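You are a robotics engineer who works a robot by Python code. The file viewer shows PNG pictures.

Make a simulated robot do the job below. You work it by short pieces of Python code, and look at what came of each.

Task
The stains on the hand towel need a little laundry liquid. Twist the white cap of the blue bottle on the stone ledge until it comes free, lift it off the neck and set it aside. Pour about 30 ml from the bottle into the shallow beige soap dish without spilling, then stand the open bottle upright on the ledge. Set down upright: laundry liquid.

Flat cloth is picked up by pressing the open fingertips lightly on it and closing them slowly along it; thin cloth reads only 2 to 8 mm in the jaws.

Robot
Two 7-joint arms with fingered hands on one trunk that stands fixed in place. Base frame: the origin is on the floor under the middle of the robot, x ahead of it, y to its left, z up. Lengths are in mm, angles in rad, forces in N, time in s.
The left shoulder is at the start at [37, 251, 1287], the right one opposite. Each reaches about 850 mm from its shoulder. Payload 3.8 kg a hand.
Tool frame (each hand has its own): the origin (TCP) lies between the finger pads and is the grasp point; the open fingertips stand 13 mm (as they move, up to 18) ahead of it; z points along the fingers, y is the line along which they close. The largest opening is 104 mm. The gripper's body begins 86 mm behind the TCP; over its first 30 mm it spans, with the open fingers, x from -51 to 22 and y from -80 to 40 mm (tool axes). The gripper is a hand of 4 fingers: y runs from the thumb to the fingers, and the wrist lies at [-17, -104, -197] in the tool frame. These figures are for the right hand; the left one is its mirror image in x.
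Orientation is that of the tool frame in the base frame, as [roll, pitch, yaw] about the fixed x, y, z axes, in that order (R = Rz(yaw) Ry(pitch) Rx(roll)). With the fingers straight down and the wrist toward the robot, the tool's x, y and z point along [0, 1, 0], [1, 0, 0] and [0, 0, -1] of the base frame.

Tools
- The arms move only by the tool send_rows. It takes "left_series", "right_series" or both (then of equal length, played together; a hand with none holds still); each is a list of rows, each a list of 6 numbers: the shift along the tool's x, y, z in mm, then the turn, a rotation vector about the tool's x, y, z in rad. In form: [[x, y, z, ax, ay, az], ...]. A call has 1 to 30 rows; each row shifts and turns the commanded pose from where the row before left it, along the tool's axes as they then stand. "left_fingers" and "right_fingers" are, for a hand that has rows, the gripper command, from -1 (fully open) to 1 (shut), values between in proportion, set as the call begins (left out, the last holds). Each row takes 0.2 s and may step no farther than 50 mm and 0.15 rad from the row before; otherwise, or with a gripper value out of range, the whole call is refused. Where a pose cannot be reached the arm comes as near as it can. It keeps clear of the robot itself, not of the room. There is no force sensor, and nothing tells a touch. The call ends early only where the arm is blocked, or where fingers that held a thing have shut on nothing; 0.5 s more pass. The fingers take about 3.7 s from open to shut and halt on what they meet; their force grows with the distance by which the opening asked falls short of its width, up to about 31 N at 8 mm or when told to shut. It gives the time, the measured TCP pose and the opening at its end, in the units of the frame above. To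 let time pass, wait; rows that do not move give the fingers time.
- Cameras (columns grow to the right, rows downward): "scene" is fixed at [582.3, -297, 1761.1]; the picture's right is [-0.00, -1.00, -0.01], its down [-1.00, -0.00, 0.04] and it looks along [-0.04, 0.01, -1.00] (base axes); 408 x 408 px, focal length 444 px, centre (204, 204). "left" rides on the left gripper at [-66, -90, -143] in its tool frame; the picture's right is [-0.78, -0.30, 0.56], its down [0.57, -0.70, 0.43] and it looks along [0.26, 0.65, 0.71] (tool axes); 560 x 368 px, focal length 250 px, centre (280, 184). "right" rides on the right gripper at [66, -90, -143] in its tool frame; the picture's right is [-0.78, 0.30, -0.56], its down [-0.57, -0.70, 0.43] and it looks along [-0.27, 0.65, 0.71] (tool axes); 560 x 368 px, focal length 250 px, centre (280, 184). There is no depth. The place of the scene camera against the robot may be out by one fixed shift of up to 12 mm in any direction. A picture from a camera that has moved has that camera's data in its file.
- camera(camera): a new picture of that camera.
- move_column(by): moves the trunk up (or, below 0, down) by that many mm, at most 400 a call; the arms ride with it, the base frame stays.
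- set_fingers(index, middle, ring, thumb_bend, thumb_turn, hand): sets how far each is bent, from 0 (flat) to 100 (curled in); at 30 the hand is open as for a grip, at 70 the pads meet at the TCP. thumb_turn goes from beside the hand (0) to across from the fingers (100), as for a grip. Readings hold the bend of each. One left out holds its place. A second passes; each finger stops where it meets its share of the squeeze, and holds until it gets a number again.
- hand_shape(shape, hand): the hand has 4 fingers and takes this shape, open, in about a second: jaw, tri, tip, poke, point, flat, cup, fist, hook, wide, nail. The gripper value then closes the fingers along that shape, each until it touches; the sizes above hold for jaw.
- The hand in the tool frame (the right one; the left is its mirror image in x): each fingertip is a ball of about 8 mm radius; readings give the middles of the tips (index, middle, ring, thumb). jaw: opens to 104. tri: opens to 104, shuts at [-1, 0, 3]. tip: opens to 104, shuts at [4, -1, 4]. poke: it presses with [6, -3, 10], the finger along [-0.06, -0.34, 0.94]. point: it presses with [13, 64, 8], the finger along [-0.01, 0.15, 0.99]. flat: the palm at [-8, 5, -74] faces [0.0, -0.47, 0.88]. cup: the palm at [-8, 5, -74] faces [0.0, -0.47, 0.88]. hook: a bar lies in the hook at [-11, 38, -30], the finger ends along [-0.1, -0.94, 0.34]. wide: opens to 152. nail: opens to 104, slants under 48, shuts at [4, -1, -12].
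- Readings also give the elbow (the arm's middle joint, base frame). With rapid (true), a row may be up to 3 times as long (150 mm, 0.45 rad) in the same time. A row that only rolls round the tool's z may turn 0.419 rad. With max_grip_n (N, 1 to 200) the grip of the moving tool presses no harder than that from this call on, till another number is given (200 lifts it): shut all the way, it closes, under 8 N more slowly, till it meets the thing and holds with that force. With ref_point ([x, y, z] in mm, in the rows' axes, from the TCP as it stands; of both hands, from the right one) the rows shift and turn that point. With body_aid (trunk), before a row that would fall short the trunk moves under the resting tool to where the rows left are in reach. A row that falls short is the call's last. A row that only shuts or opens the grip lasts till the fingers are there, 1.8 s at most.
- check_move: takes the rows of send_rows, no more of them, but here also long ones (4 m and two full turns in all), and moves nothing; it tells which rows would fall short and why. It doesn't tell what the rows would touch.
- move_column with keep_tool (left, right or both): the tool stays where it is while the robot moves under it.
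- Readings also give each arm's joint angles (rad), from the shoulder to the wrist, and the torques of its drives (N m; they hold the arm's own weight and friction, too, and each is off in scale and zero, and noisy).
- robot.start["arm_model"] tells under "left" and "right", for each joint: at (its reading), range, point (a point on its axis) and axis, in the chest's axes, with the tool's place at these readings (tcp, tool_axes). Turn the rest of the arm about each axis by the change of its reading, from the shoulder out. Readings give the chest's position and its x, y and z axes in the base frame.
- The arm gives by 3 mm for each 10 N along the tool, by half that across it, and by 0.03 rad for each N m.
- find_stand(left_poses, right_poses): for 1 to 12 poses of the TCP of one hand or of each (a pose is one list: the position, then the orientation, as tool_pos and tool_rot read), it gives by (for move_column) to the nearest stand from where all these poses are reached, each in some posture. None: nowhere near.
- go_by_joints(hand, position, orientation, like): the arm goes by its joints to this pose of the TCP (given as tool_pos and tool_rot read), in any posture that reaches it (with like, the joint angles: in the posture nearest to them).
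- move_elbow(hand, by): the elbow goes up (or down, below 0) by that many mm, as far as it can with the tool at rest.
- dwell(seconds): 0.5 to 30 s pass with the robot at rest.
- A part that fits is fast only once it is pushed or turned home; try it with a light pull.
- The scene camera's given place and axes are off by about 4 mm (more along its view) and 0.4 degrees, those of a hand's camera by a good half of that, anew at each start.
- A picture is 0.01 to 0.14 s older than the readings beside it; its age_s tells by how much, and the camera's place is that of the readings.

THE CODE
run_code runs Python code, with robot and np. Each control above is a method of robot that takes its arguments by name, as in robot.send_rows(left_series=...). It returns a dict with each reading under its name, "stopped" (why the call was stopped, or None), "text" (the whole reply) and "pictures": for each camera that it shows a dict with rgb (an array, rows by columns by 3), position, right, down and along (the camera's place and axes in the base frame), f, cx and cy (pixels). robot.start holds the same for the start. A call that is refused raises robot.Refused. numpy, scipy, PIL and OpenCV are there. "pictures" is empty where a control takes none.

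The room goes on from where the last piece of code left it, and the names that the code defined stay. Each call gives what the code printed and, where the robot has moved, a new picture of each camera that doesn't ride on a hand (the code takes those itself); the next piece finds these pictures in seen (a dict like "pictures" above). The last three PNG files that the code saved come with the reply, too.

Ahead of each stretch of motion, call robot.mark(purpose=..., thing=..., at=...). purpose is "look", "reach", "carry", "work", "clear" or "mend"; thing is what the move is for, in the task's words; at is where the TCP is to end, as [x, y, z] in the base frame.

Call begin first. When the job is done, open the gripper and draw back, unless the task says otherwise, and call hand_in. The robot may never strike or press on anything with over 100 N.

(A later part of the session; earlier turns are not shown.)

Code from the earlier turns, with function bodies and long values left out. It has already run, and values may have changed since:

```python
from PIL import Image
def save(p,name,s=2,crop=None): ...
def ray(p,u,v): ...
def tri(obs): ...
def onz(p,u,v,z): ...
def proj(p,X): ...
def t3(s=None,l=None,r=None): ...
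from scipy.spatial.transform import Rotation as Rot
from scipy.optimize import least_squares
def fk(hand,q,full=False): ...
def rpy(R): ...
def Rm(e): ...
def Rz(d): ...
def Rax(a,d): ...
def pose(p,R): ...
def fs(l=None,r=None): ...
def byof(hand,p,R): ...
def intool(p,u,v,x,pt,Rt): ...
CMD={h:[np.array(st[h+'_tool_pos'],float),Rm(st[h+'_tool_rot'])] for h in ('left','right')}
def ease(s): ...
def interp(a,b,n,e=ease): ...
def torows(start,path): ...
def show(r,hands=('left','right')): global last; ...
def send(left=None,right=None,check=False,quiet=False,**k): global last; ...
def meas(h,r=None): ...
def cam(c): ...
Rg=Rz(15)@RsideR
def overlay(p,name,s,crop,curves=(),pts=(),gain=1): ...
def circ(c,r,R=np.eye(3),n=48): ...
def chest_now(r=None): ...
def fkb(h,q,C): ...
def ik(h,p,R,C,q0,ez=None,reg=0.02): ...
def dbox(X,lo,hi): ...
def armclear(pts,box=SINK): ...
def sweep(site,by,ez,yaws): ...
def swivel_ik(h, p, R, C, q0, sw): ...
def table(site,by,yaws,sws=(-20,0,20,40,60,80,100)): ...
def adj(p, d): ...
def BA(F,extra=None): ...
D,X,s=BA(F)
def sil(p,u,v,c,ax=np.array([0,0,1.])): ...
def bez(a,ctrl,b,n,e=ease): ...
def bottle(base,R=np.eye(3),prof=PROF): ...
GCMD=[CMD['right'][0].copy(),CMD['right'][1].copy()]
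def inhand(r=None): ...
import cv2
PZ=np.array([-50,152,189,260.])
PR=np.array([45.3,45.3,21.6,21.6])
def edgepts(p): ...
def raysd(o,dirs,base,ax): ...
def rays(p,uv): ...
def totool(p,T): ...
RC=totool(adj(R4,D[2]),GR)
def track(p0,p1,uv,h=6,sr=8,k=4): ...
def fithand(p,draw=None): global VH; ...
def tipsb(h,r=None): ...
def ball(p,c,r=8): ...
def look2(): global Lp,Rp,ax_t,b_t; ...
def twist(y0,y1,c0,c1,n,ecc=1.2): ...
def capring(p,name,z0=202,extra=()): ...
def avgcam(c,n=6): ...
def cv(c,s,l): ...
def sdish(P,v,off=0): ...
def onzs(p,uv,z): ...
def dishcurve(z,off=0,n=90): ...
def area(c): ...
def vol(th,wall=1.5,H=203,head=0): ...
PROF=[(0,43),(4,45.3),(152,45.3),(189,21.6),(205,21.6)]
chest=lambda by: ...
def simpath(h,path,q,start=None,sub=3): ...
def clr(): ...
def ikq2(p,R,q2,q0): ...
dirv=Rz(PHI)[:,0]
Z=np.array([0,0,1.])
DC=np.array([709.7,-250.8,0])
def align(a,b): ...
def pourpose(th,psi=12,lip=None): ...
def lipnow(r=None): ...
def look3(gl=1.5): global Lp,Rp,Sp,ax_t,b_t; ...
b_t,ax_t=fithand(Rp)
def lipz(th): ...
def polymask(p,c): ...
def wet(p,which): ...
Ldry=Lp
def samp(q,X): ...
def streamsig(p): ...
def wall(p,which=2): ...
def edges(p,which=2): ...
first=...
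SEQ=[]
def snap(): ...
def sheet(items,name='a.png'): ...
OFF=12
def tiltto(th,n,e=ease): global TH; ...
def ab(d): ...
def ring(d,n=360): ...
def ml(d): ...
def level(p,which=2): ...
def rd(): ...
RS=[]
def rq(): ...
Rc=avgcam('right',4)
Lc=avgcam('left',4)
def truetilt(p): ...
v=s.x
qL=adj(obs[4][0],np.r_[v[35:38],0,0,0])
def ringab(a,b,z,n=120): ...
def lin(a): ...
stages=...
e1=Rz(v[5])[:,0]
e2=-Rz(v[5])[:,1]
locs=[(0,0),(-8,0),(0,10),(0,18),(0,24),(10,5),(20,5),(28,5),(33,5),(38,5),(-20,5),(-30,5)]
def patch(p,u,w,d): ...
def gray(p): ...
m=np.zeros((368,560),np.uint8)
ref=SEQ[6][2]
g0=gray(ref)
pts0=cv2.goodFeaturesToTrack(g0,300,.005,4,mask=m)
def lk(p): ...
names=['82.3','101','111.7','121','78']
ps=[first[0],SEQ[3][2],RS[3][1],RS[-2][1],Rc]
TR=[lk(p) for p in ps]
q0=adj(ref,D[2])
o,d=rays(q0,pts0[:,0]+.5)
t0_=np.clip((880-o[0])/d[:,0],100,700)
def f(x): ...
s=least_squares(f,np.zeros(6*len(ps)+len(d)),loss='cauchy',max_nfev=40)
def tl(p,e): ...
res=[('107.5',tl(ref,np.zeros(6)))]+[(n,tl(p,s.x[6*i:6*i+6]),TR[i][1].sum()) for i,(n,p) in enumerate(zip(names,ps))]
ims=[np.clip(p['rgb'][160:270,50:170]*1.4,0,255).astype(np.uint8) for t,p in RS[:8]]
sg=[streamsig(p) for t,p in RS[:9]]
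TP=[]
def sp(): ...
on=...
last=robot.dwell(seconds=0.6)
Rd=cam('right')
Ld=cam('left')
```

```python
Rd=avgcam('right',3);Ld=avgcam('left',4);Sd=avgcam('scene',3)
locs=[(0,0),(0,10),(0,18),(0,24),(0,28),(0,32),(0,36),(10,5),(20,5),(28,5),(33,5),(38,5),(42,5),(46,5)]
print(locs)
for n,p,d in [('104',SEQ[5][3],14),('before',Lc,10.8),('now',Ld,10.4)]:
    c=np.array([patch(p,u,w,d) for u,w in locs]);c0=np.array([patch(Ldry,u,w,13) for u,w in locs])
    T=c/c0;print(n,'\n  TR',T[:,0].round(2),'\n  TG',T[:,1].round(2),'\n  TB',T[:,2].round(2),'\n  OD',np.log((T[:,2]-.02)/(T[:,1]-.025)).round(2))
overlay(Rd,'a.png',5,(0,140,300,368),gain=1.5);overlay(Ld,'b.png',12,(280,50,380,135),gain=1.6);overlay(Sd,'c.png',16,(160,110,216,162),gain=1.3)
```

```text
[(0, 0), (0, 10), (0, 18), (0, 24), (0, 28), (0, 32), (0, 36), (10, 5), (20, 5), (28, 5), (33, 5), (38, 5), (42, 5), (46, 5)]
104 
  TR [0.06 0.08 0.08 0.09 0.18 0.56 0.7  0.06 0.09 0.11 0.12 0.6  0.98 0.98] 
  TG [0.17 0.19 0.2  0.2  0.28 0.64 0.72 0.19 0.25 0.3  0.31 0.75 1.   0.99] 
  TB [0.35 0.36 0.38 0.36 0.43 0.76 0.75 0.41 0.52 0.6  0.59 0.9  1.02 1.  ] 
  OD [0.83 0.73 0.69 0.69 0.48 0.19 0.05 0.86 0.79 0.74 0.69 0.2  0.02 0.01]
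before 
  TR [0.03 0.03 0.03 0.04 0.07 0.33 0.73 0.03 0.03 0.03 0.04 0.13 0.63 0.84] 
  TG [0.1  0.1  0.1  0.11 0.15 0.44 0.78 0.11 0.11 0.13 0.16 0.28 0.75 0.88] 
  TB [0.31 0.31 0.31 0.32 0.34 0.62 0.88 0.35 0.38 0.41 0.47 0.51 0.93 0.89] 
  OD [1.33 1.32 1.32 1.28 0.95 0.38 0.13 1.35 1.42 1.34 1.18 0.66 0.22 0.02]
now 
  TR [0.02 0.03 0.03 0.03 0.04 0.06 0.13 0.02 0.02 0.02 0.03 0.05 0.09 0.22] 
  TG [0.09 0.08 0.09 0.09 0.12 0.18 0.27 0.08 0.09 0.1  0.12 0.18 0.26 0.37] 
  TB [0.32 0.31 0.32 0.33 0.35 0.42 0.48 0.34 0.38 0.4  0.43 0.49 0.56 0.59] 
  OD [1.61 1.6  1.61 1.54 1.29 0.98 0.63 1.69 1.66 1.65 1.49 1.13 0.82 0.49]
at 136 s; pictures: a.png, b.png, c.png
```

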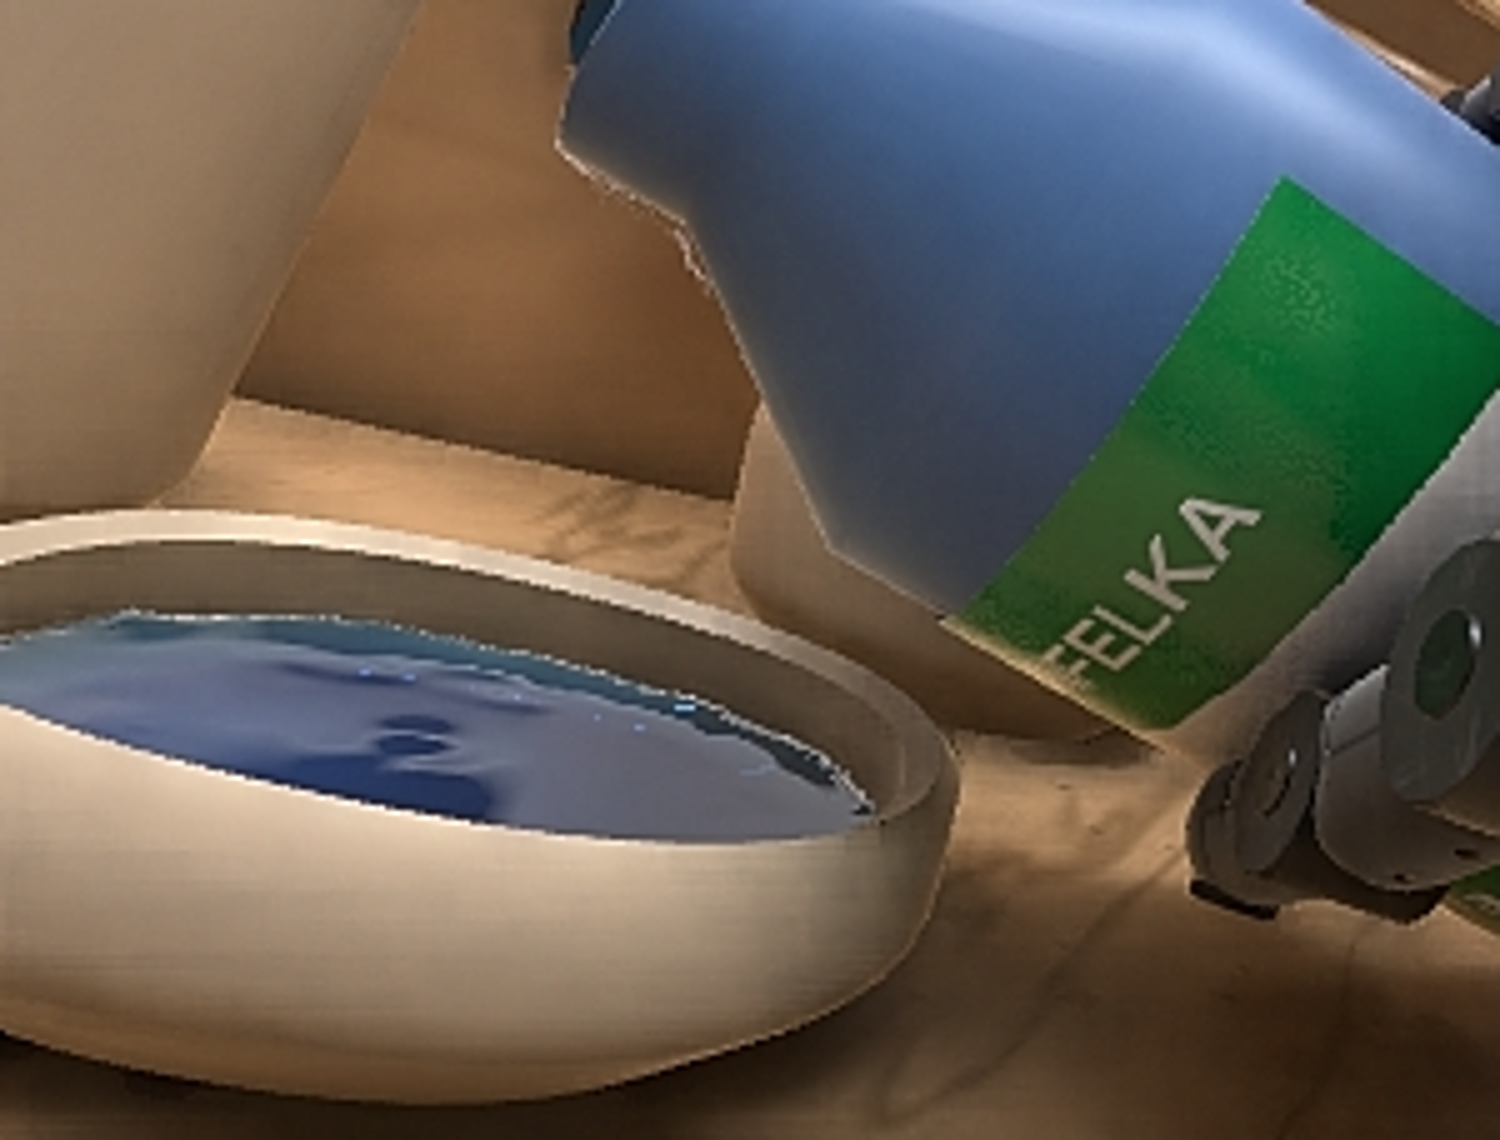

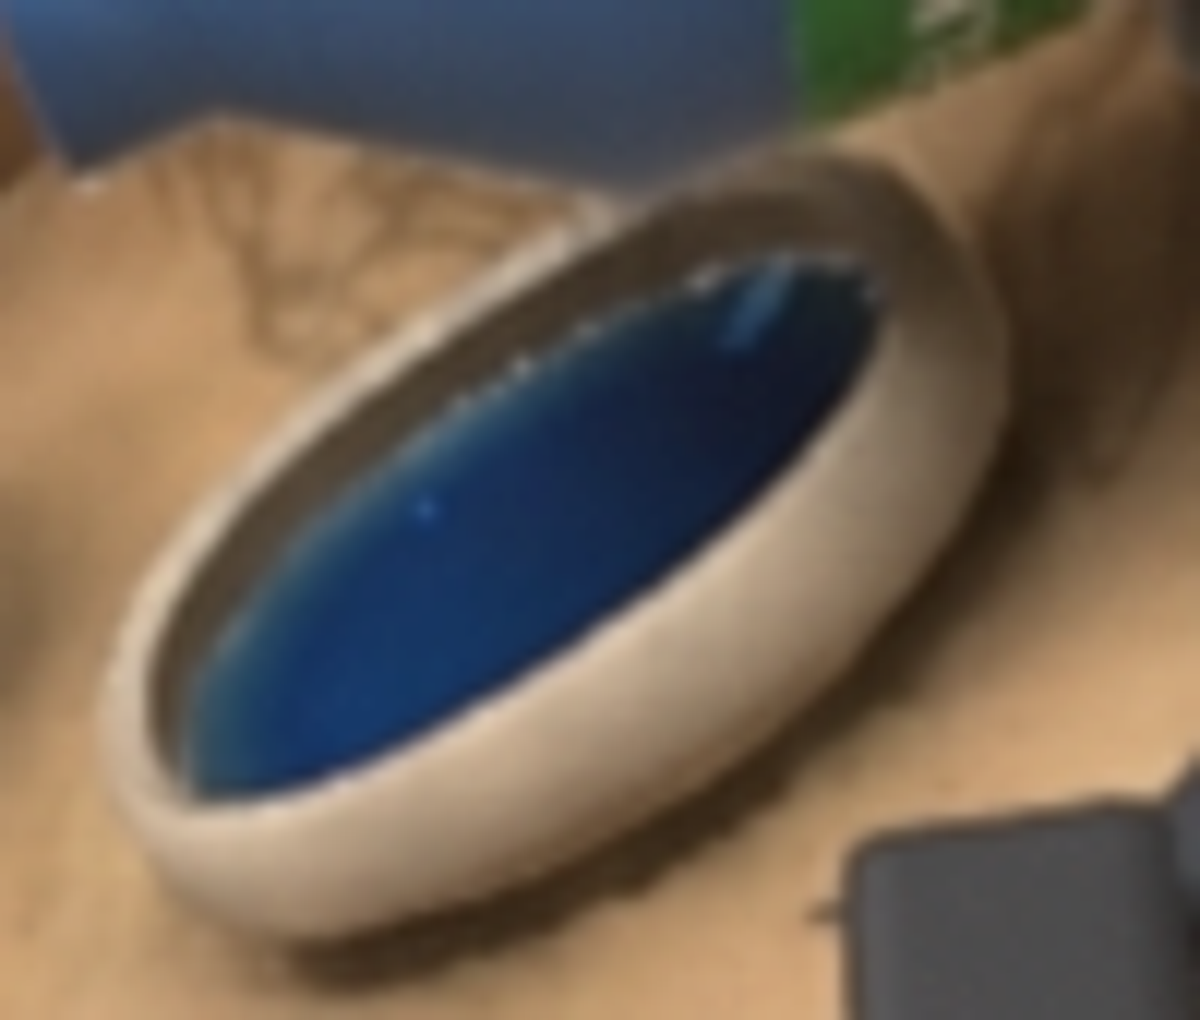

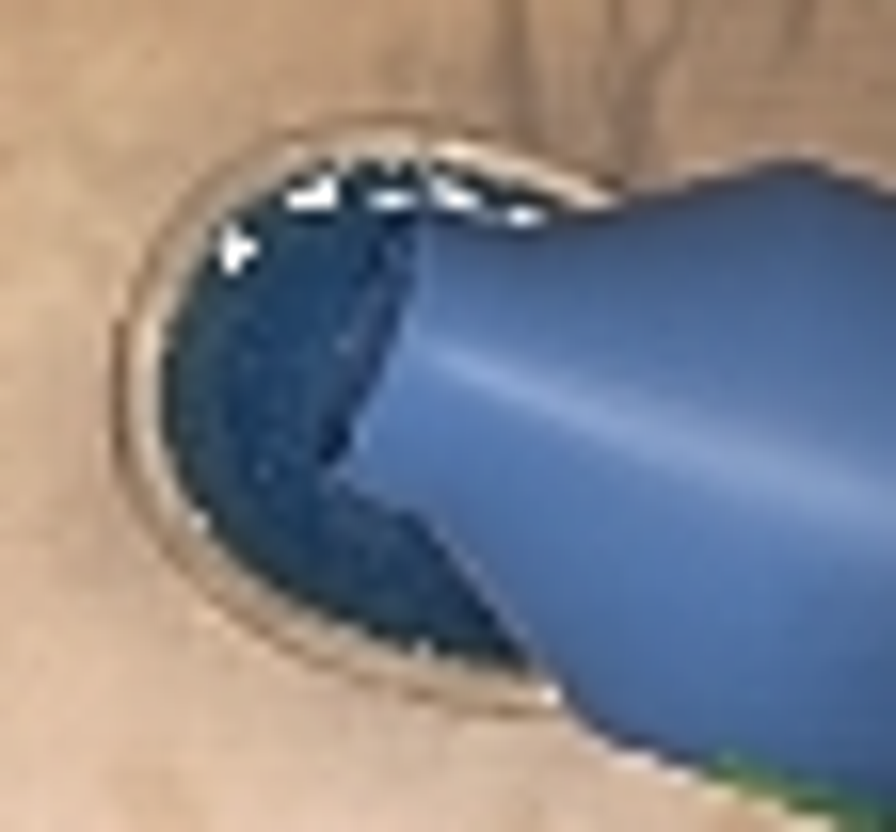

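```python
home=np.array([700,-511,611.])
robot.mark(purpose='carry',thing='blue bottle of laundry liquid',at=list(GCMD[0]))
lipA=DC+OFF*dirv;lipB=home+21*dirv;N=24;path=[]
for i in range(1,N+1):
    s=ease(i/N);th=76*(1-s);u=s**1.8
    lip=lipA*(1-u)+lipB*u-np.array([26,0,0])*np.sin(np.pi*s**1.2);lip[2]=lipz(th)+10*np.sin(np.pi*s)
    path.append(pourpose(th,12+3*s,lip))
def dbottle(p,R,X):
    b=p+R@b_t;a=R@ax_t;z=np.clip((X-b)@a,0,205);return np.linalg.norm(X-b-z*a)-np.interp(z,PZ,PR)
cl=[min(dbottle(p,R,np.array(X)) for X in ([756,-322,763.],[768,-345,690.],[775,-375,690.])) for p,R in path];print(np.round(cl))
assert min(cl)>25
r=send(right=path)
Re=cam('right');b_t,ax_t=fithand(Re);bb,BR=inhand();print(bb,BR[:,2]);save(Re,'r.png');Le=avgcam('left',3);overlay(Le,'l.png',4,(230,0,560,260),gain=1.5)
```

```text
[ 41.  40.  39.  38.  37.  38.  39.  41.  45.  49.  55.  61.  67.  74.
  81.  86.  87.  89.  92.  95.  99. 103. 107. 110.]
t 142.1 stopped None chest [98.5, -1.9, 1025.9]
left [510.9, -137.7, 688.6] err [-1.1  0.3  0.6] [ 0.001 -0.003  0.006] w 75.4 bend [41.0, 41.0, 95.0, 41.0, 99.0] 
   q [1.257, -0.099, -1.515, 1.607, 0.232, -1.656, 1.47] elb [381.5, 189.0, 855.3] 
   tq [9.58, -3.99, 8.16, 2.91, -0.81, 0.07, 0.01]
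right [702.1, -507.3, 726.4] err [2.6 2.6 1.9] [-0.006  0.002 -0.003] w 84.4 bend [37.0, 38.0, 38.0, 42.0, 98.0] 
   q [0.433, 0.595, -0.134, 1.297, 1.74, 0.375, 0.457] elb [188.6, -430.3, 766.9] 
   tq [12.27, 8.88, 5.95, 7.62, -0.56, 1.04, 0.04]
in hand base [-96.2  -1.6  -4.8] axis deg (y,z) [0.98 2.93] spin 0.1 top [124.5   2.2   6.5] n 204 5 rms 0.2
[ 700.66963237 -508.31111572  630.10850941] [0.01661772 0.01065261 0.99980517]
at 142 s; pictures: scene, r.png, l.png
```

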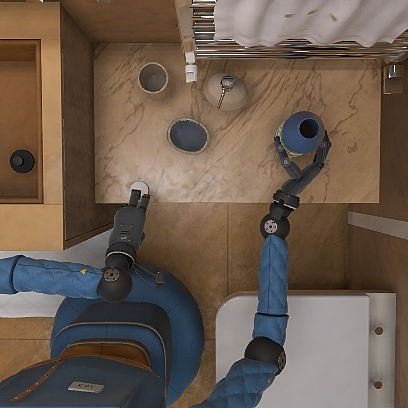

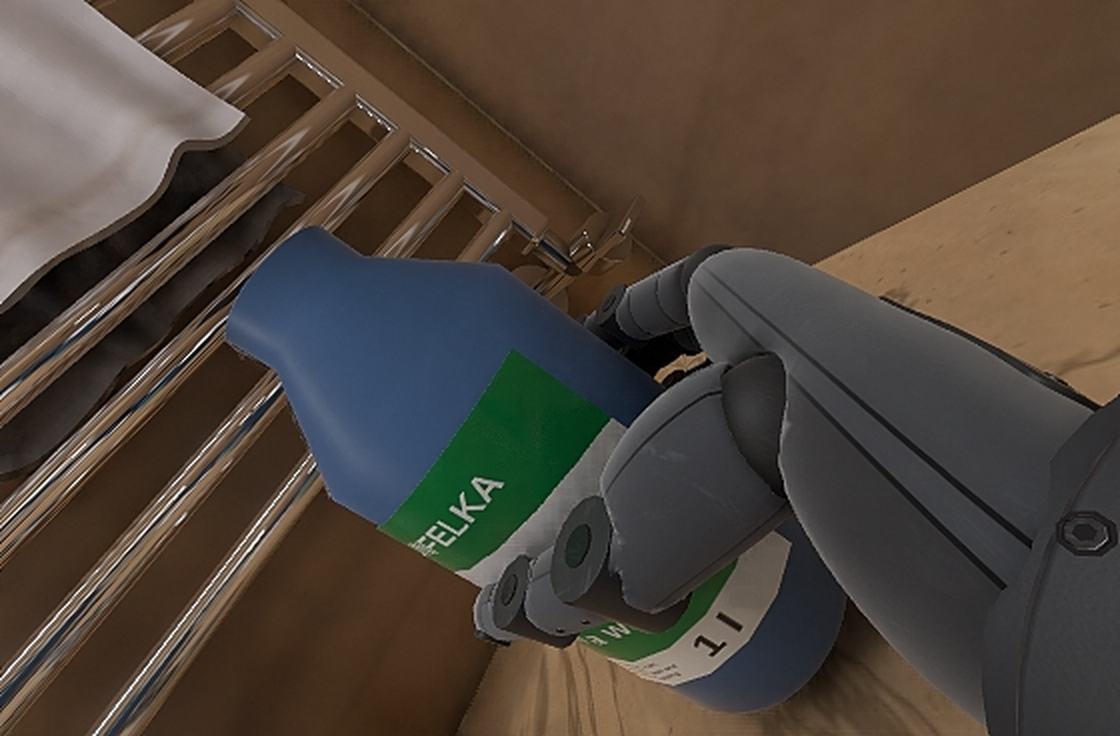

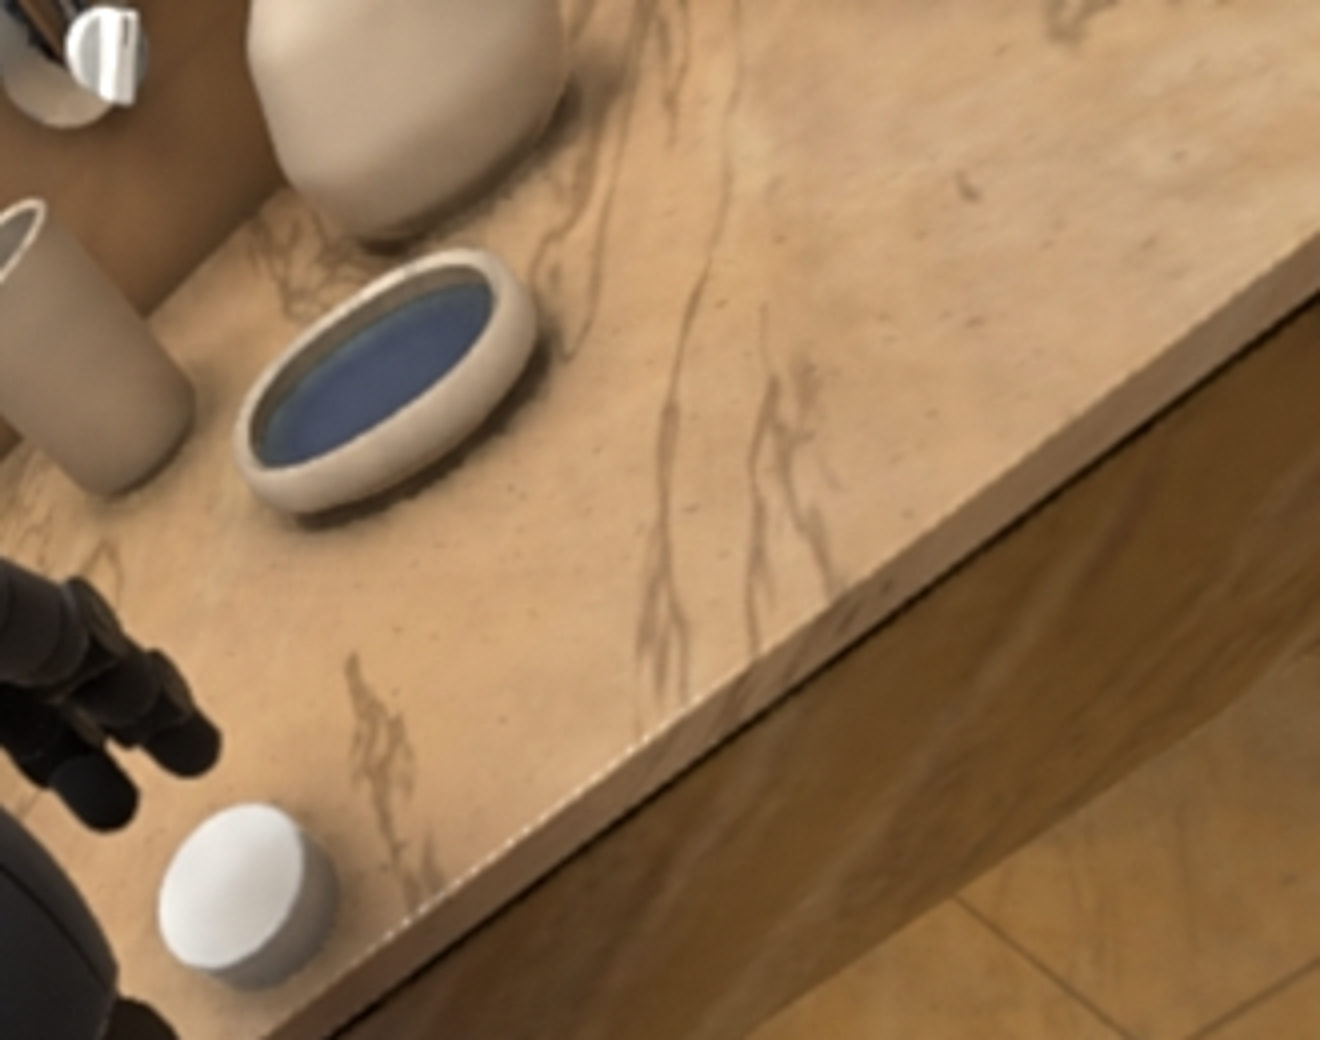

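```python
a=CMD['right'];Rn=Rot.from_rotvec(.7*np.cross(BR[:,2],Z)).as_matrix()@a[1]
r=send(right=interp(a,(np.array([a[0][0]-.5,a[0][1]-2,704.0]),Rn),5))
Re=cam('right');b_t,ax_t=fithand(Re);bb,BR=inhand();print(bb,BR[:,2]);save(Re,'r.png')
```

```text
t 143.6 stopped None chest [98.3, -1.7, 1026.0]
left [510.7, -137.4, 689.5] err [-1.3  0.6  1.5] [ 0.001 -0.003  0.006] w 75.4 bend [41.0, 41.0, 95.0, 41.0, 99.0] 
   q [1.257, -0.099, -1.515, 1.607, 0.232, -1.656, 1.47] elb [381.5, 189.0, 855.3] 
   tq [9.45, -3.78, 8.17, 2.59, -0.8, 0.15, -0.02]
right [700.2, -511.0, 705.6] err [1.2 0.9 1.6] [-0.002  0.003  0.001] w 84.3 bend [37.0, 38.0, 38.0, 42.0, 98.0] 
   q [0.454, 0.593, -0.188, 1.208, 1.569, 0.412, 0.67] elb [195.8, -425.7, 760.3] 
   tq [12.26, 8.55, 5.12, 6.36, -0.45, 1.11, -0.03]
in hand base [-96.   -1.8  -4.6] axis deg (y,z) [1.07 2.87] spin 0.1 top [124.6   2.4   6.5] n 202 5 rms 0.2
[ 699.88204979 -510.74940927  609.44017807] [ 0.00560678 -0.00224993  0.99998175]
at 144 s; pictures: scene, r.png
```

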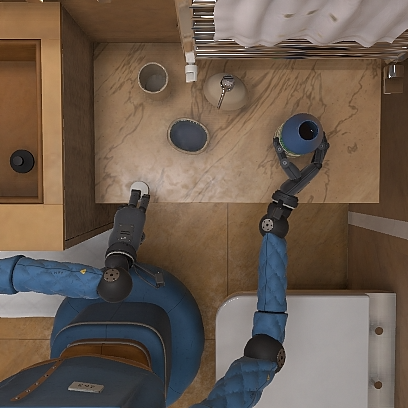

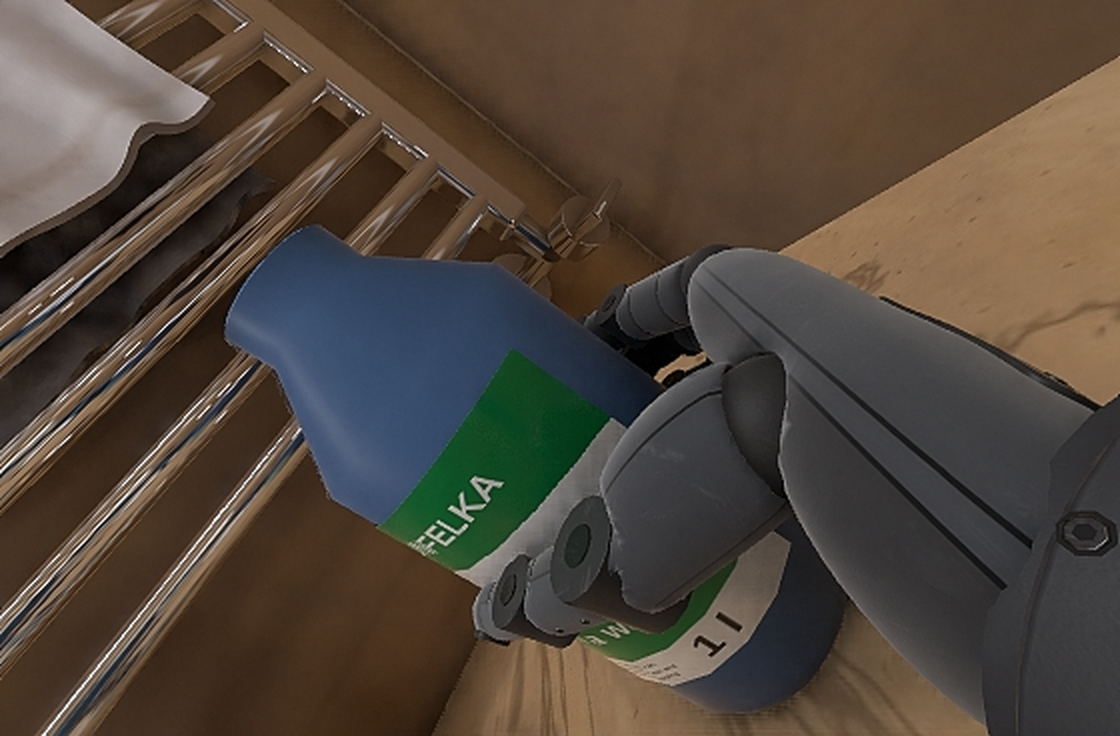

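```python
a=CMD['right'];end=a[0]-150*Rg[:,2]+[0,0,30]
robot.mark(purpose='clear',thing='blue bottle of laundry liquid',at=list(end))
r=send(right=[(a[0]-[0,0,0.7],a[1])]*3,right_fingers=-0.75,quiet=True);print(r['right_grip_width'])
if r['right_grip_width']<108: r=send(right=[tuple(CMD['right'])]*2,quiet=True);print(r['right_grip_width'])
r=send(right=bez(CMD['right'],[a[0]-80*Rg[:,2]],(end,a[1]),10))
Sf=avgcam('scene',4);Lf=avgcam('left',4);Rf=cam('right')
overlay(adj(Sf,D[0]),'s.png',5,(90,30,390,230),bottle([700,-511,611],prof=PROF[-1:]),gain=1.2);overlay(adj(Rf,D[2]),'r.png',2,(0,0,560,368),bottle([700,-511,611],prof=PROF),gain=1.3)
q=dict(qL);q['rgb']=Lf['rgb'];overlay(q,'l.png',12,(280,50,380,135),[ring(0,90),ring(10.9,90)],gain=1.5)
```

```text
131.9
t 148.5 stopped None chest [97.0, -1.1, 1027.7]
left [510.7, -137.4, 689.4] err [-1.3  0.6  1.4] [ 0.001 -0.003  0.006] w 75.4 bend [41.0, 41.0, 95.0, 41.0, 99.0] 
   q [1.257, -0.099, -1.515, 1.602, 0.234, -1.651, 1.468] elb [381.5, 189.0, 855.3] 
   tq [9.65, -3.56, 8.32, 3.06, -0.8, 0.09, 0.0]
right [555.6, -550.7, 734.6] err [1.4 0.1 0.6] [-0.001 -0.002  0.001] w 131.9 bend [22.0, 22.0, 20.0, 0.0, 97.0] 
   q [-0.145, 0.78, 0.103, 1.679, 1.728, 0.485, 0.684] elb [50.5, -480.3, 803.4] 
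   tq [4.12, 9.51, 5.66, 4.22, -0.54, 0.67, -0.08]
at 149 s; pictures: scene, s.png, r.png, l.png
```

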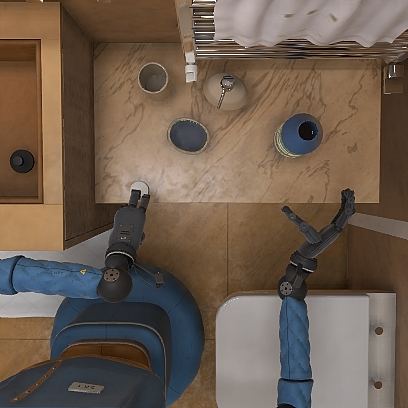

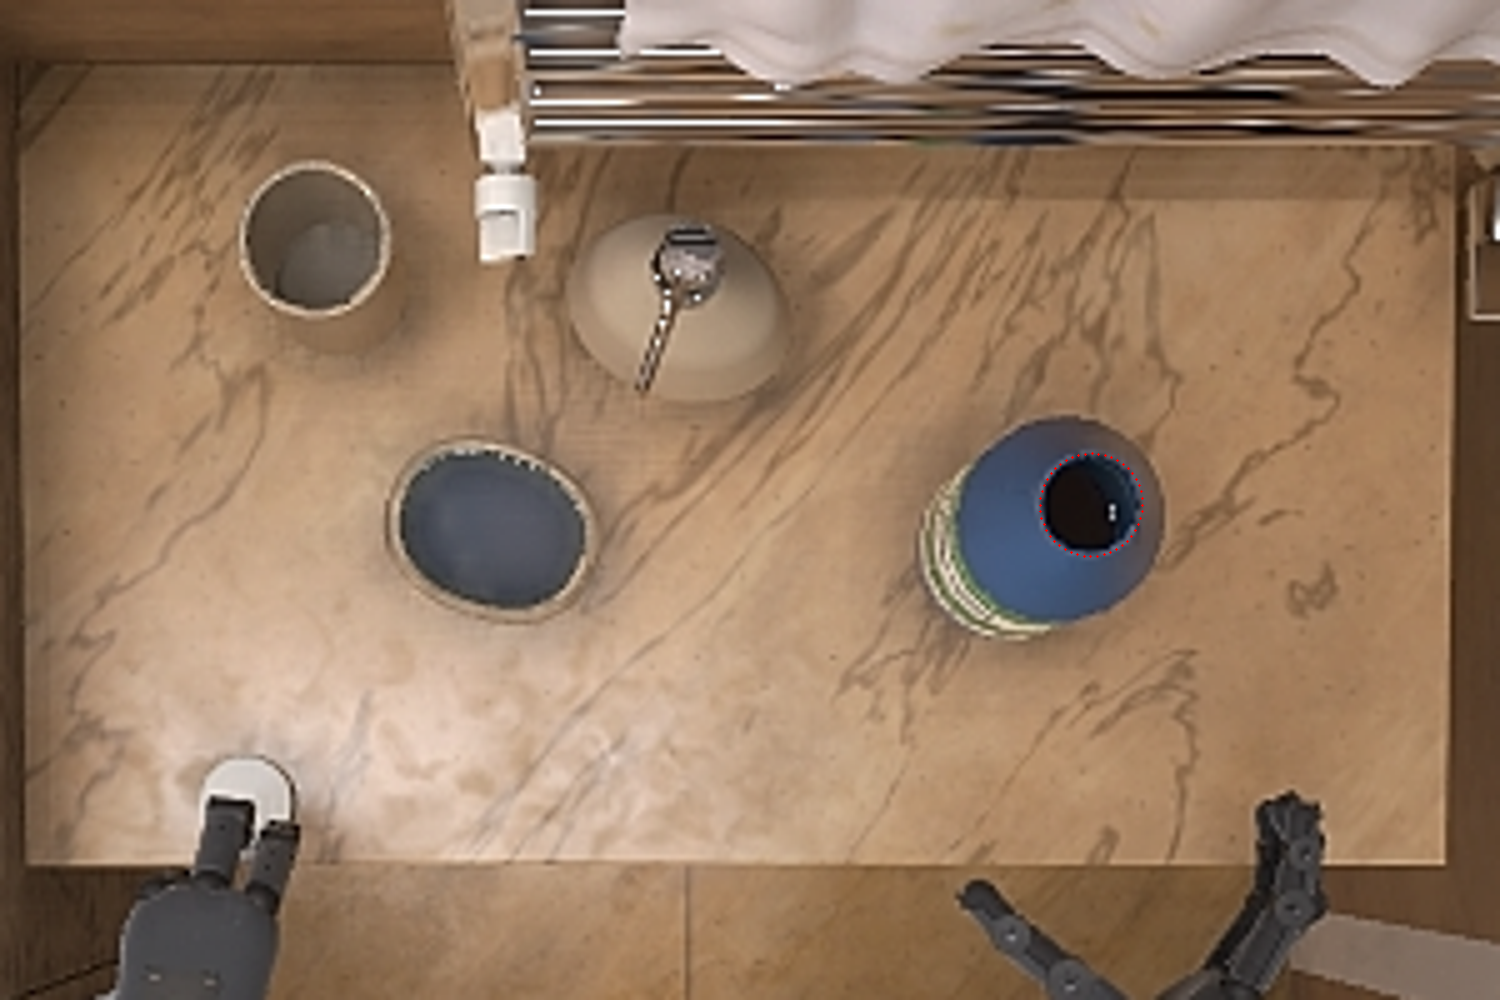

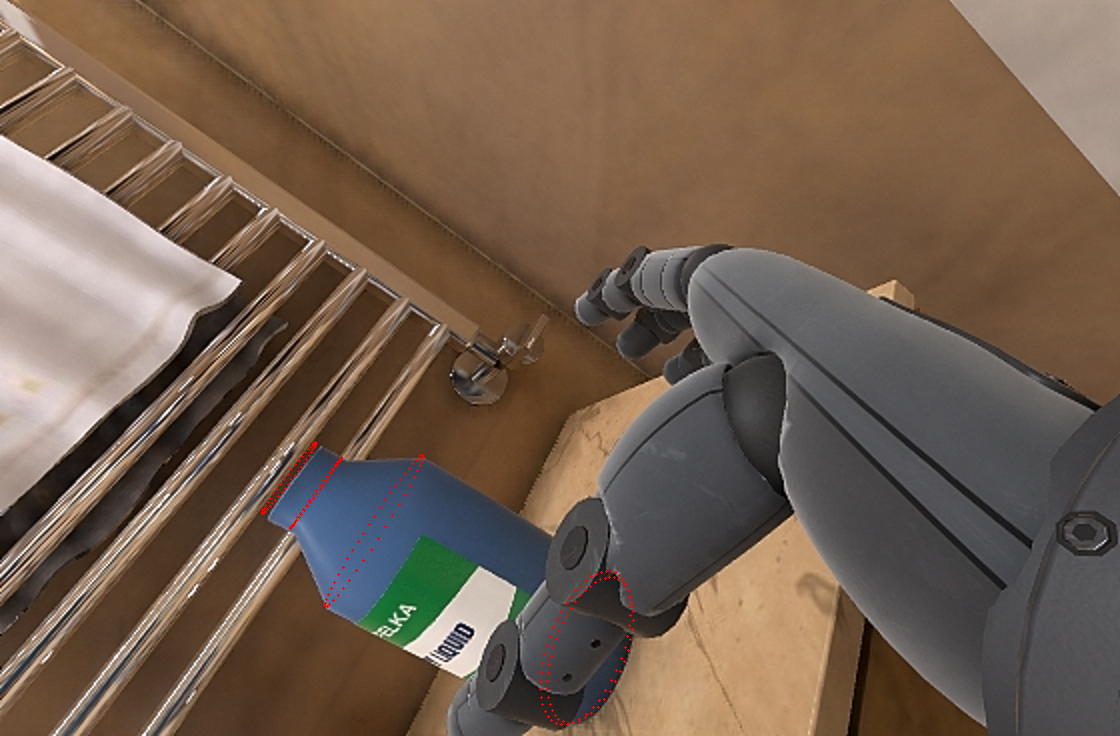

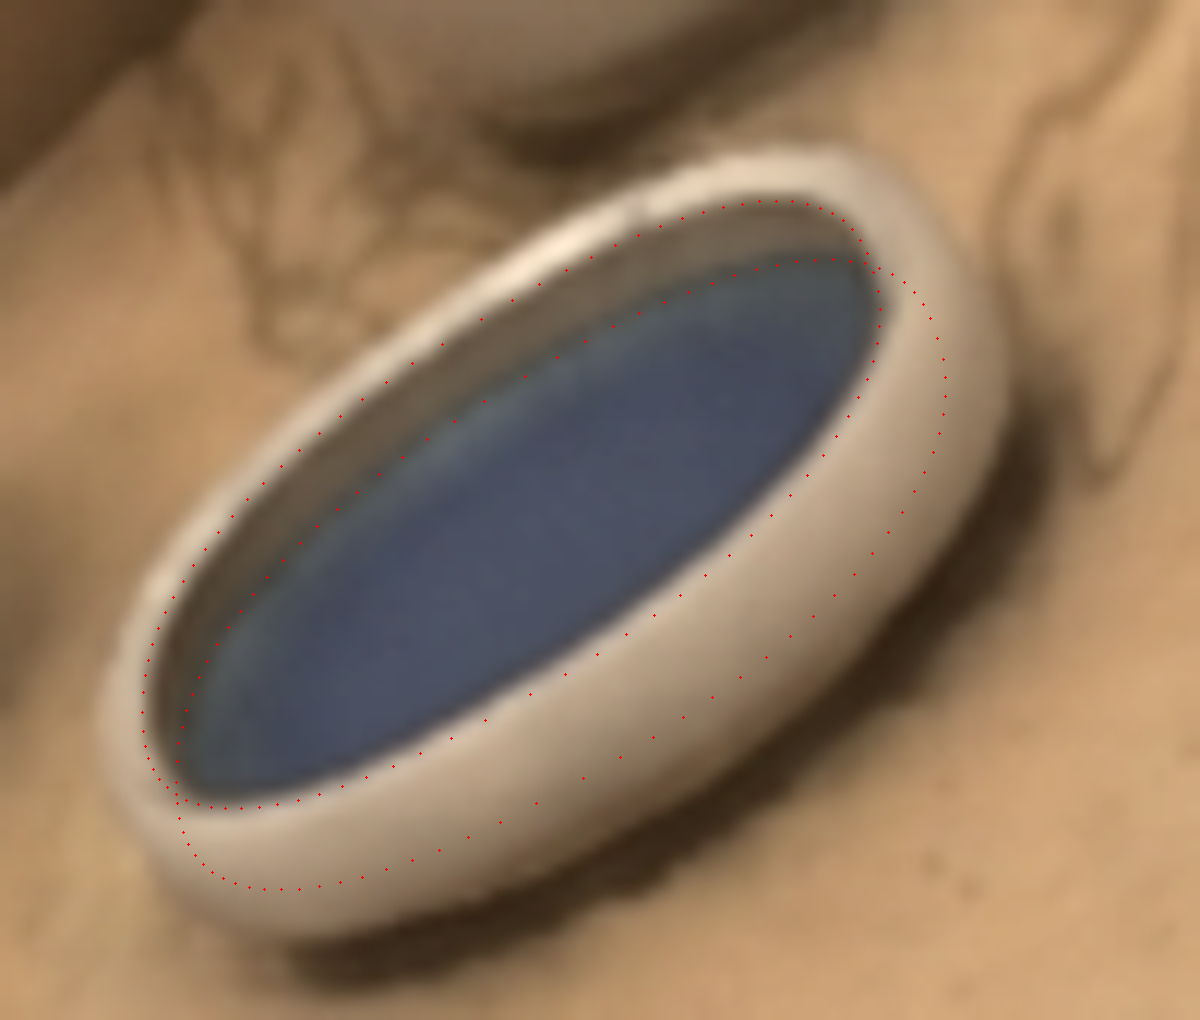

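Request:
hand_in()

```text
Handed in.
```

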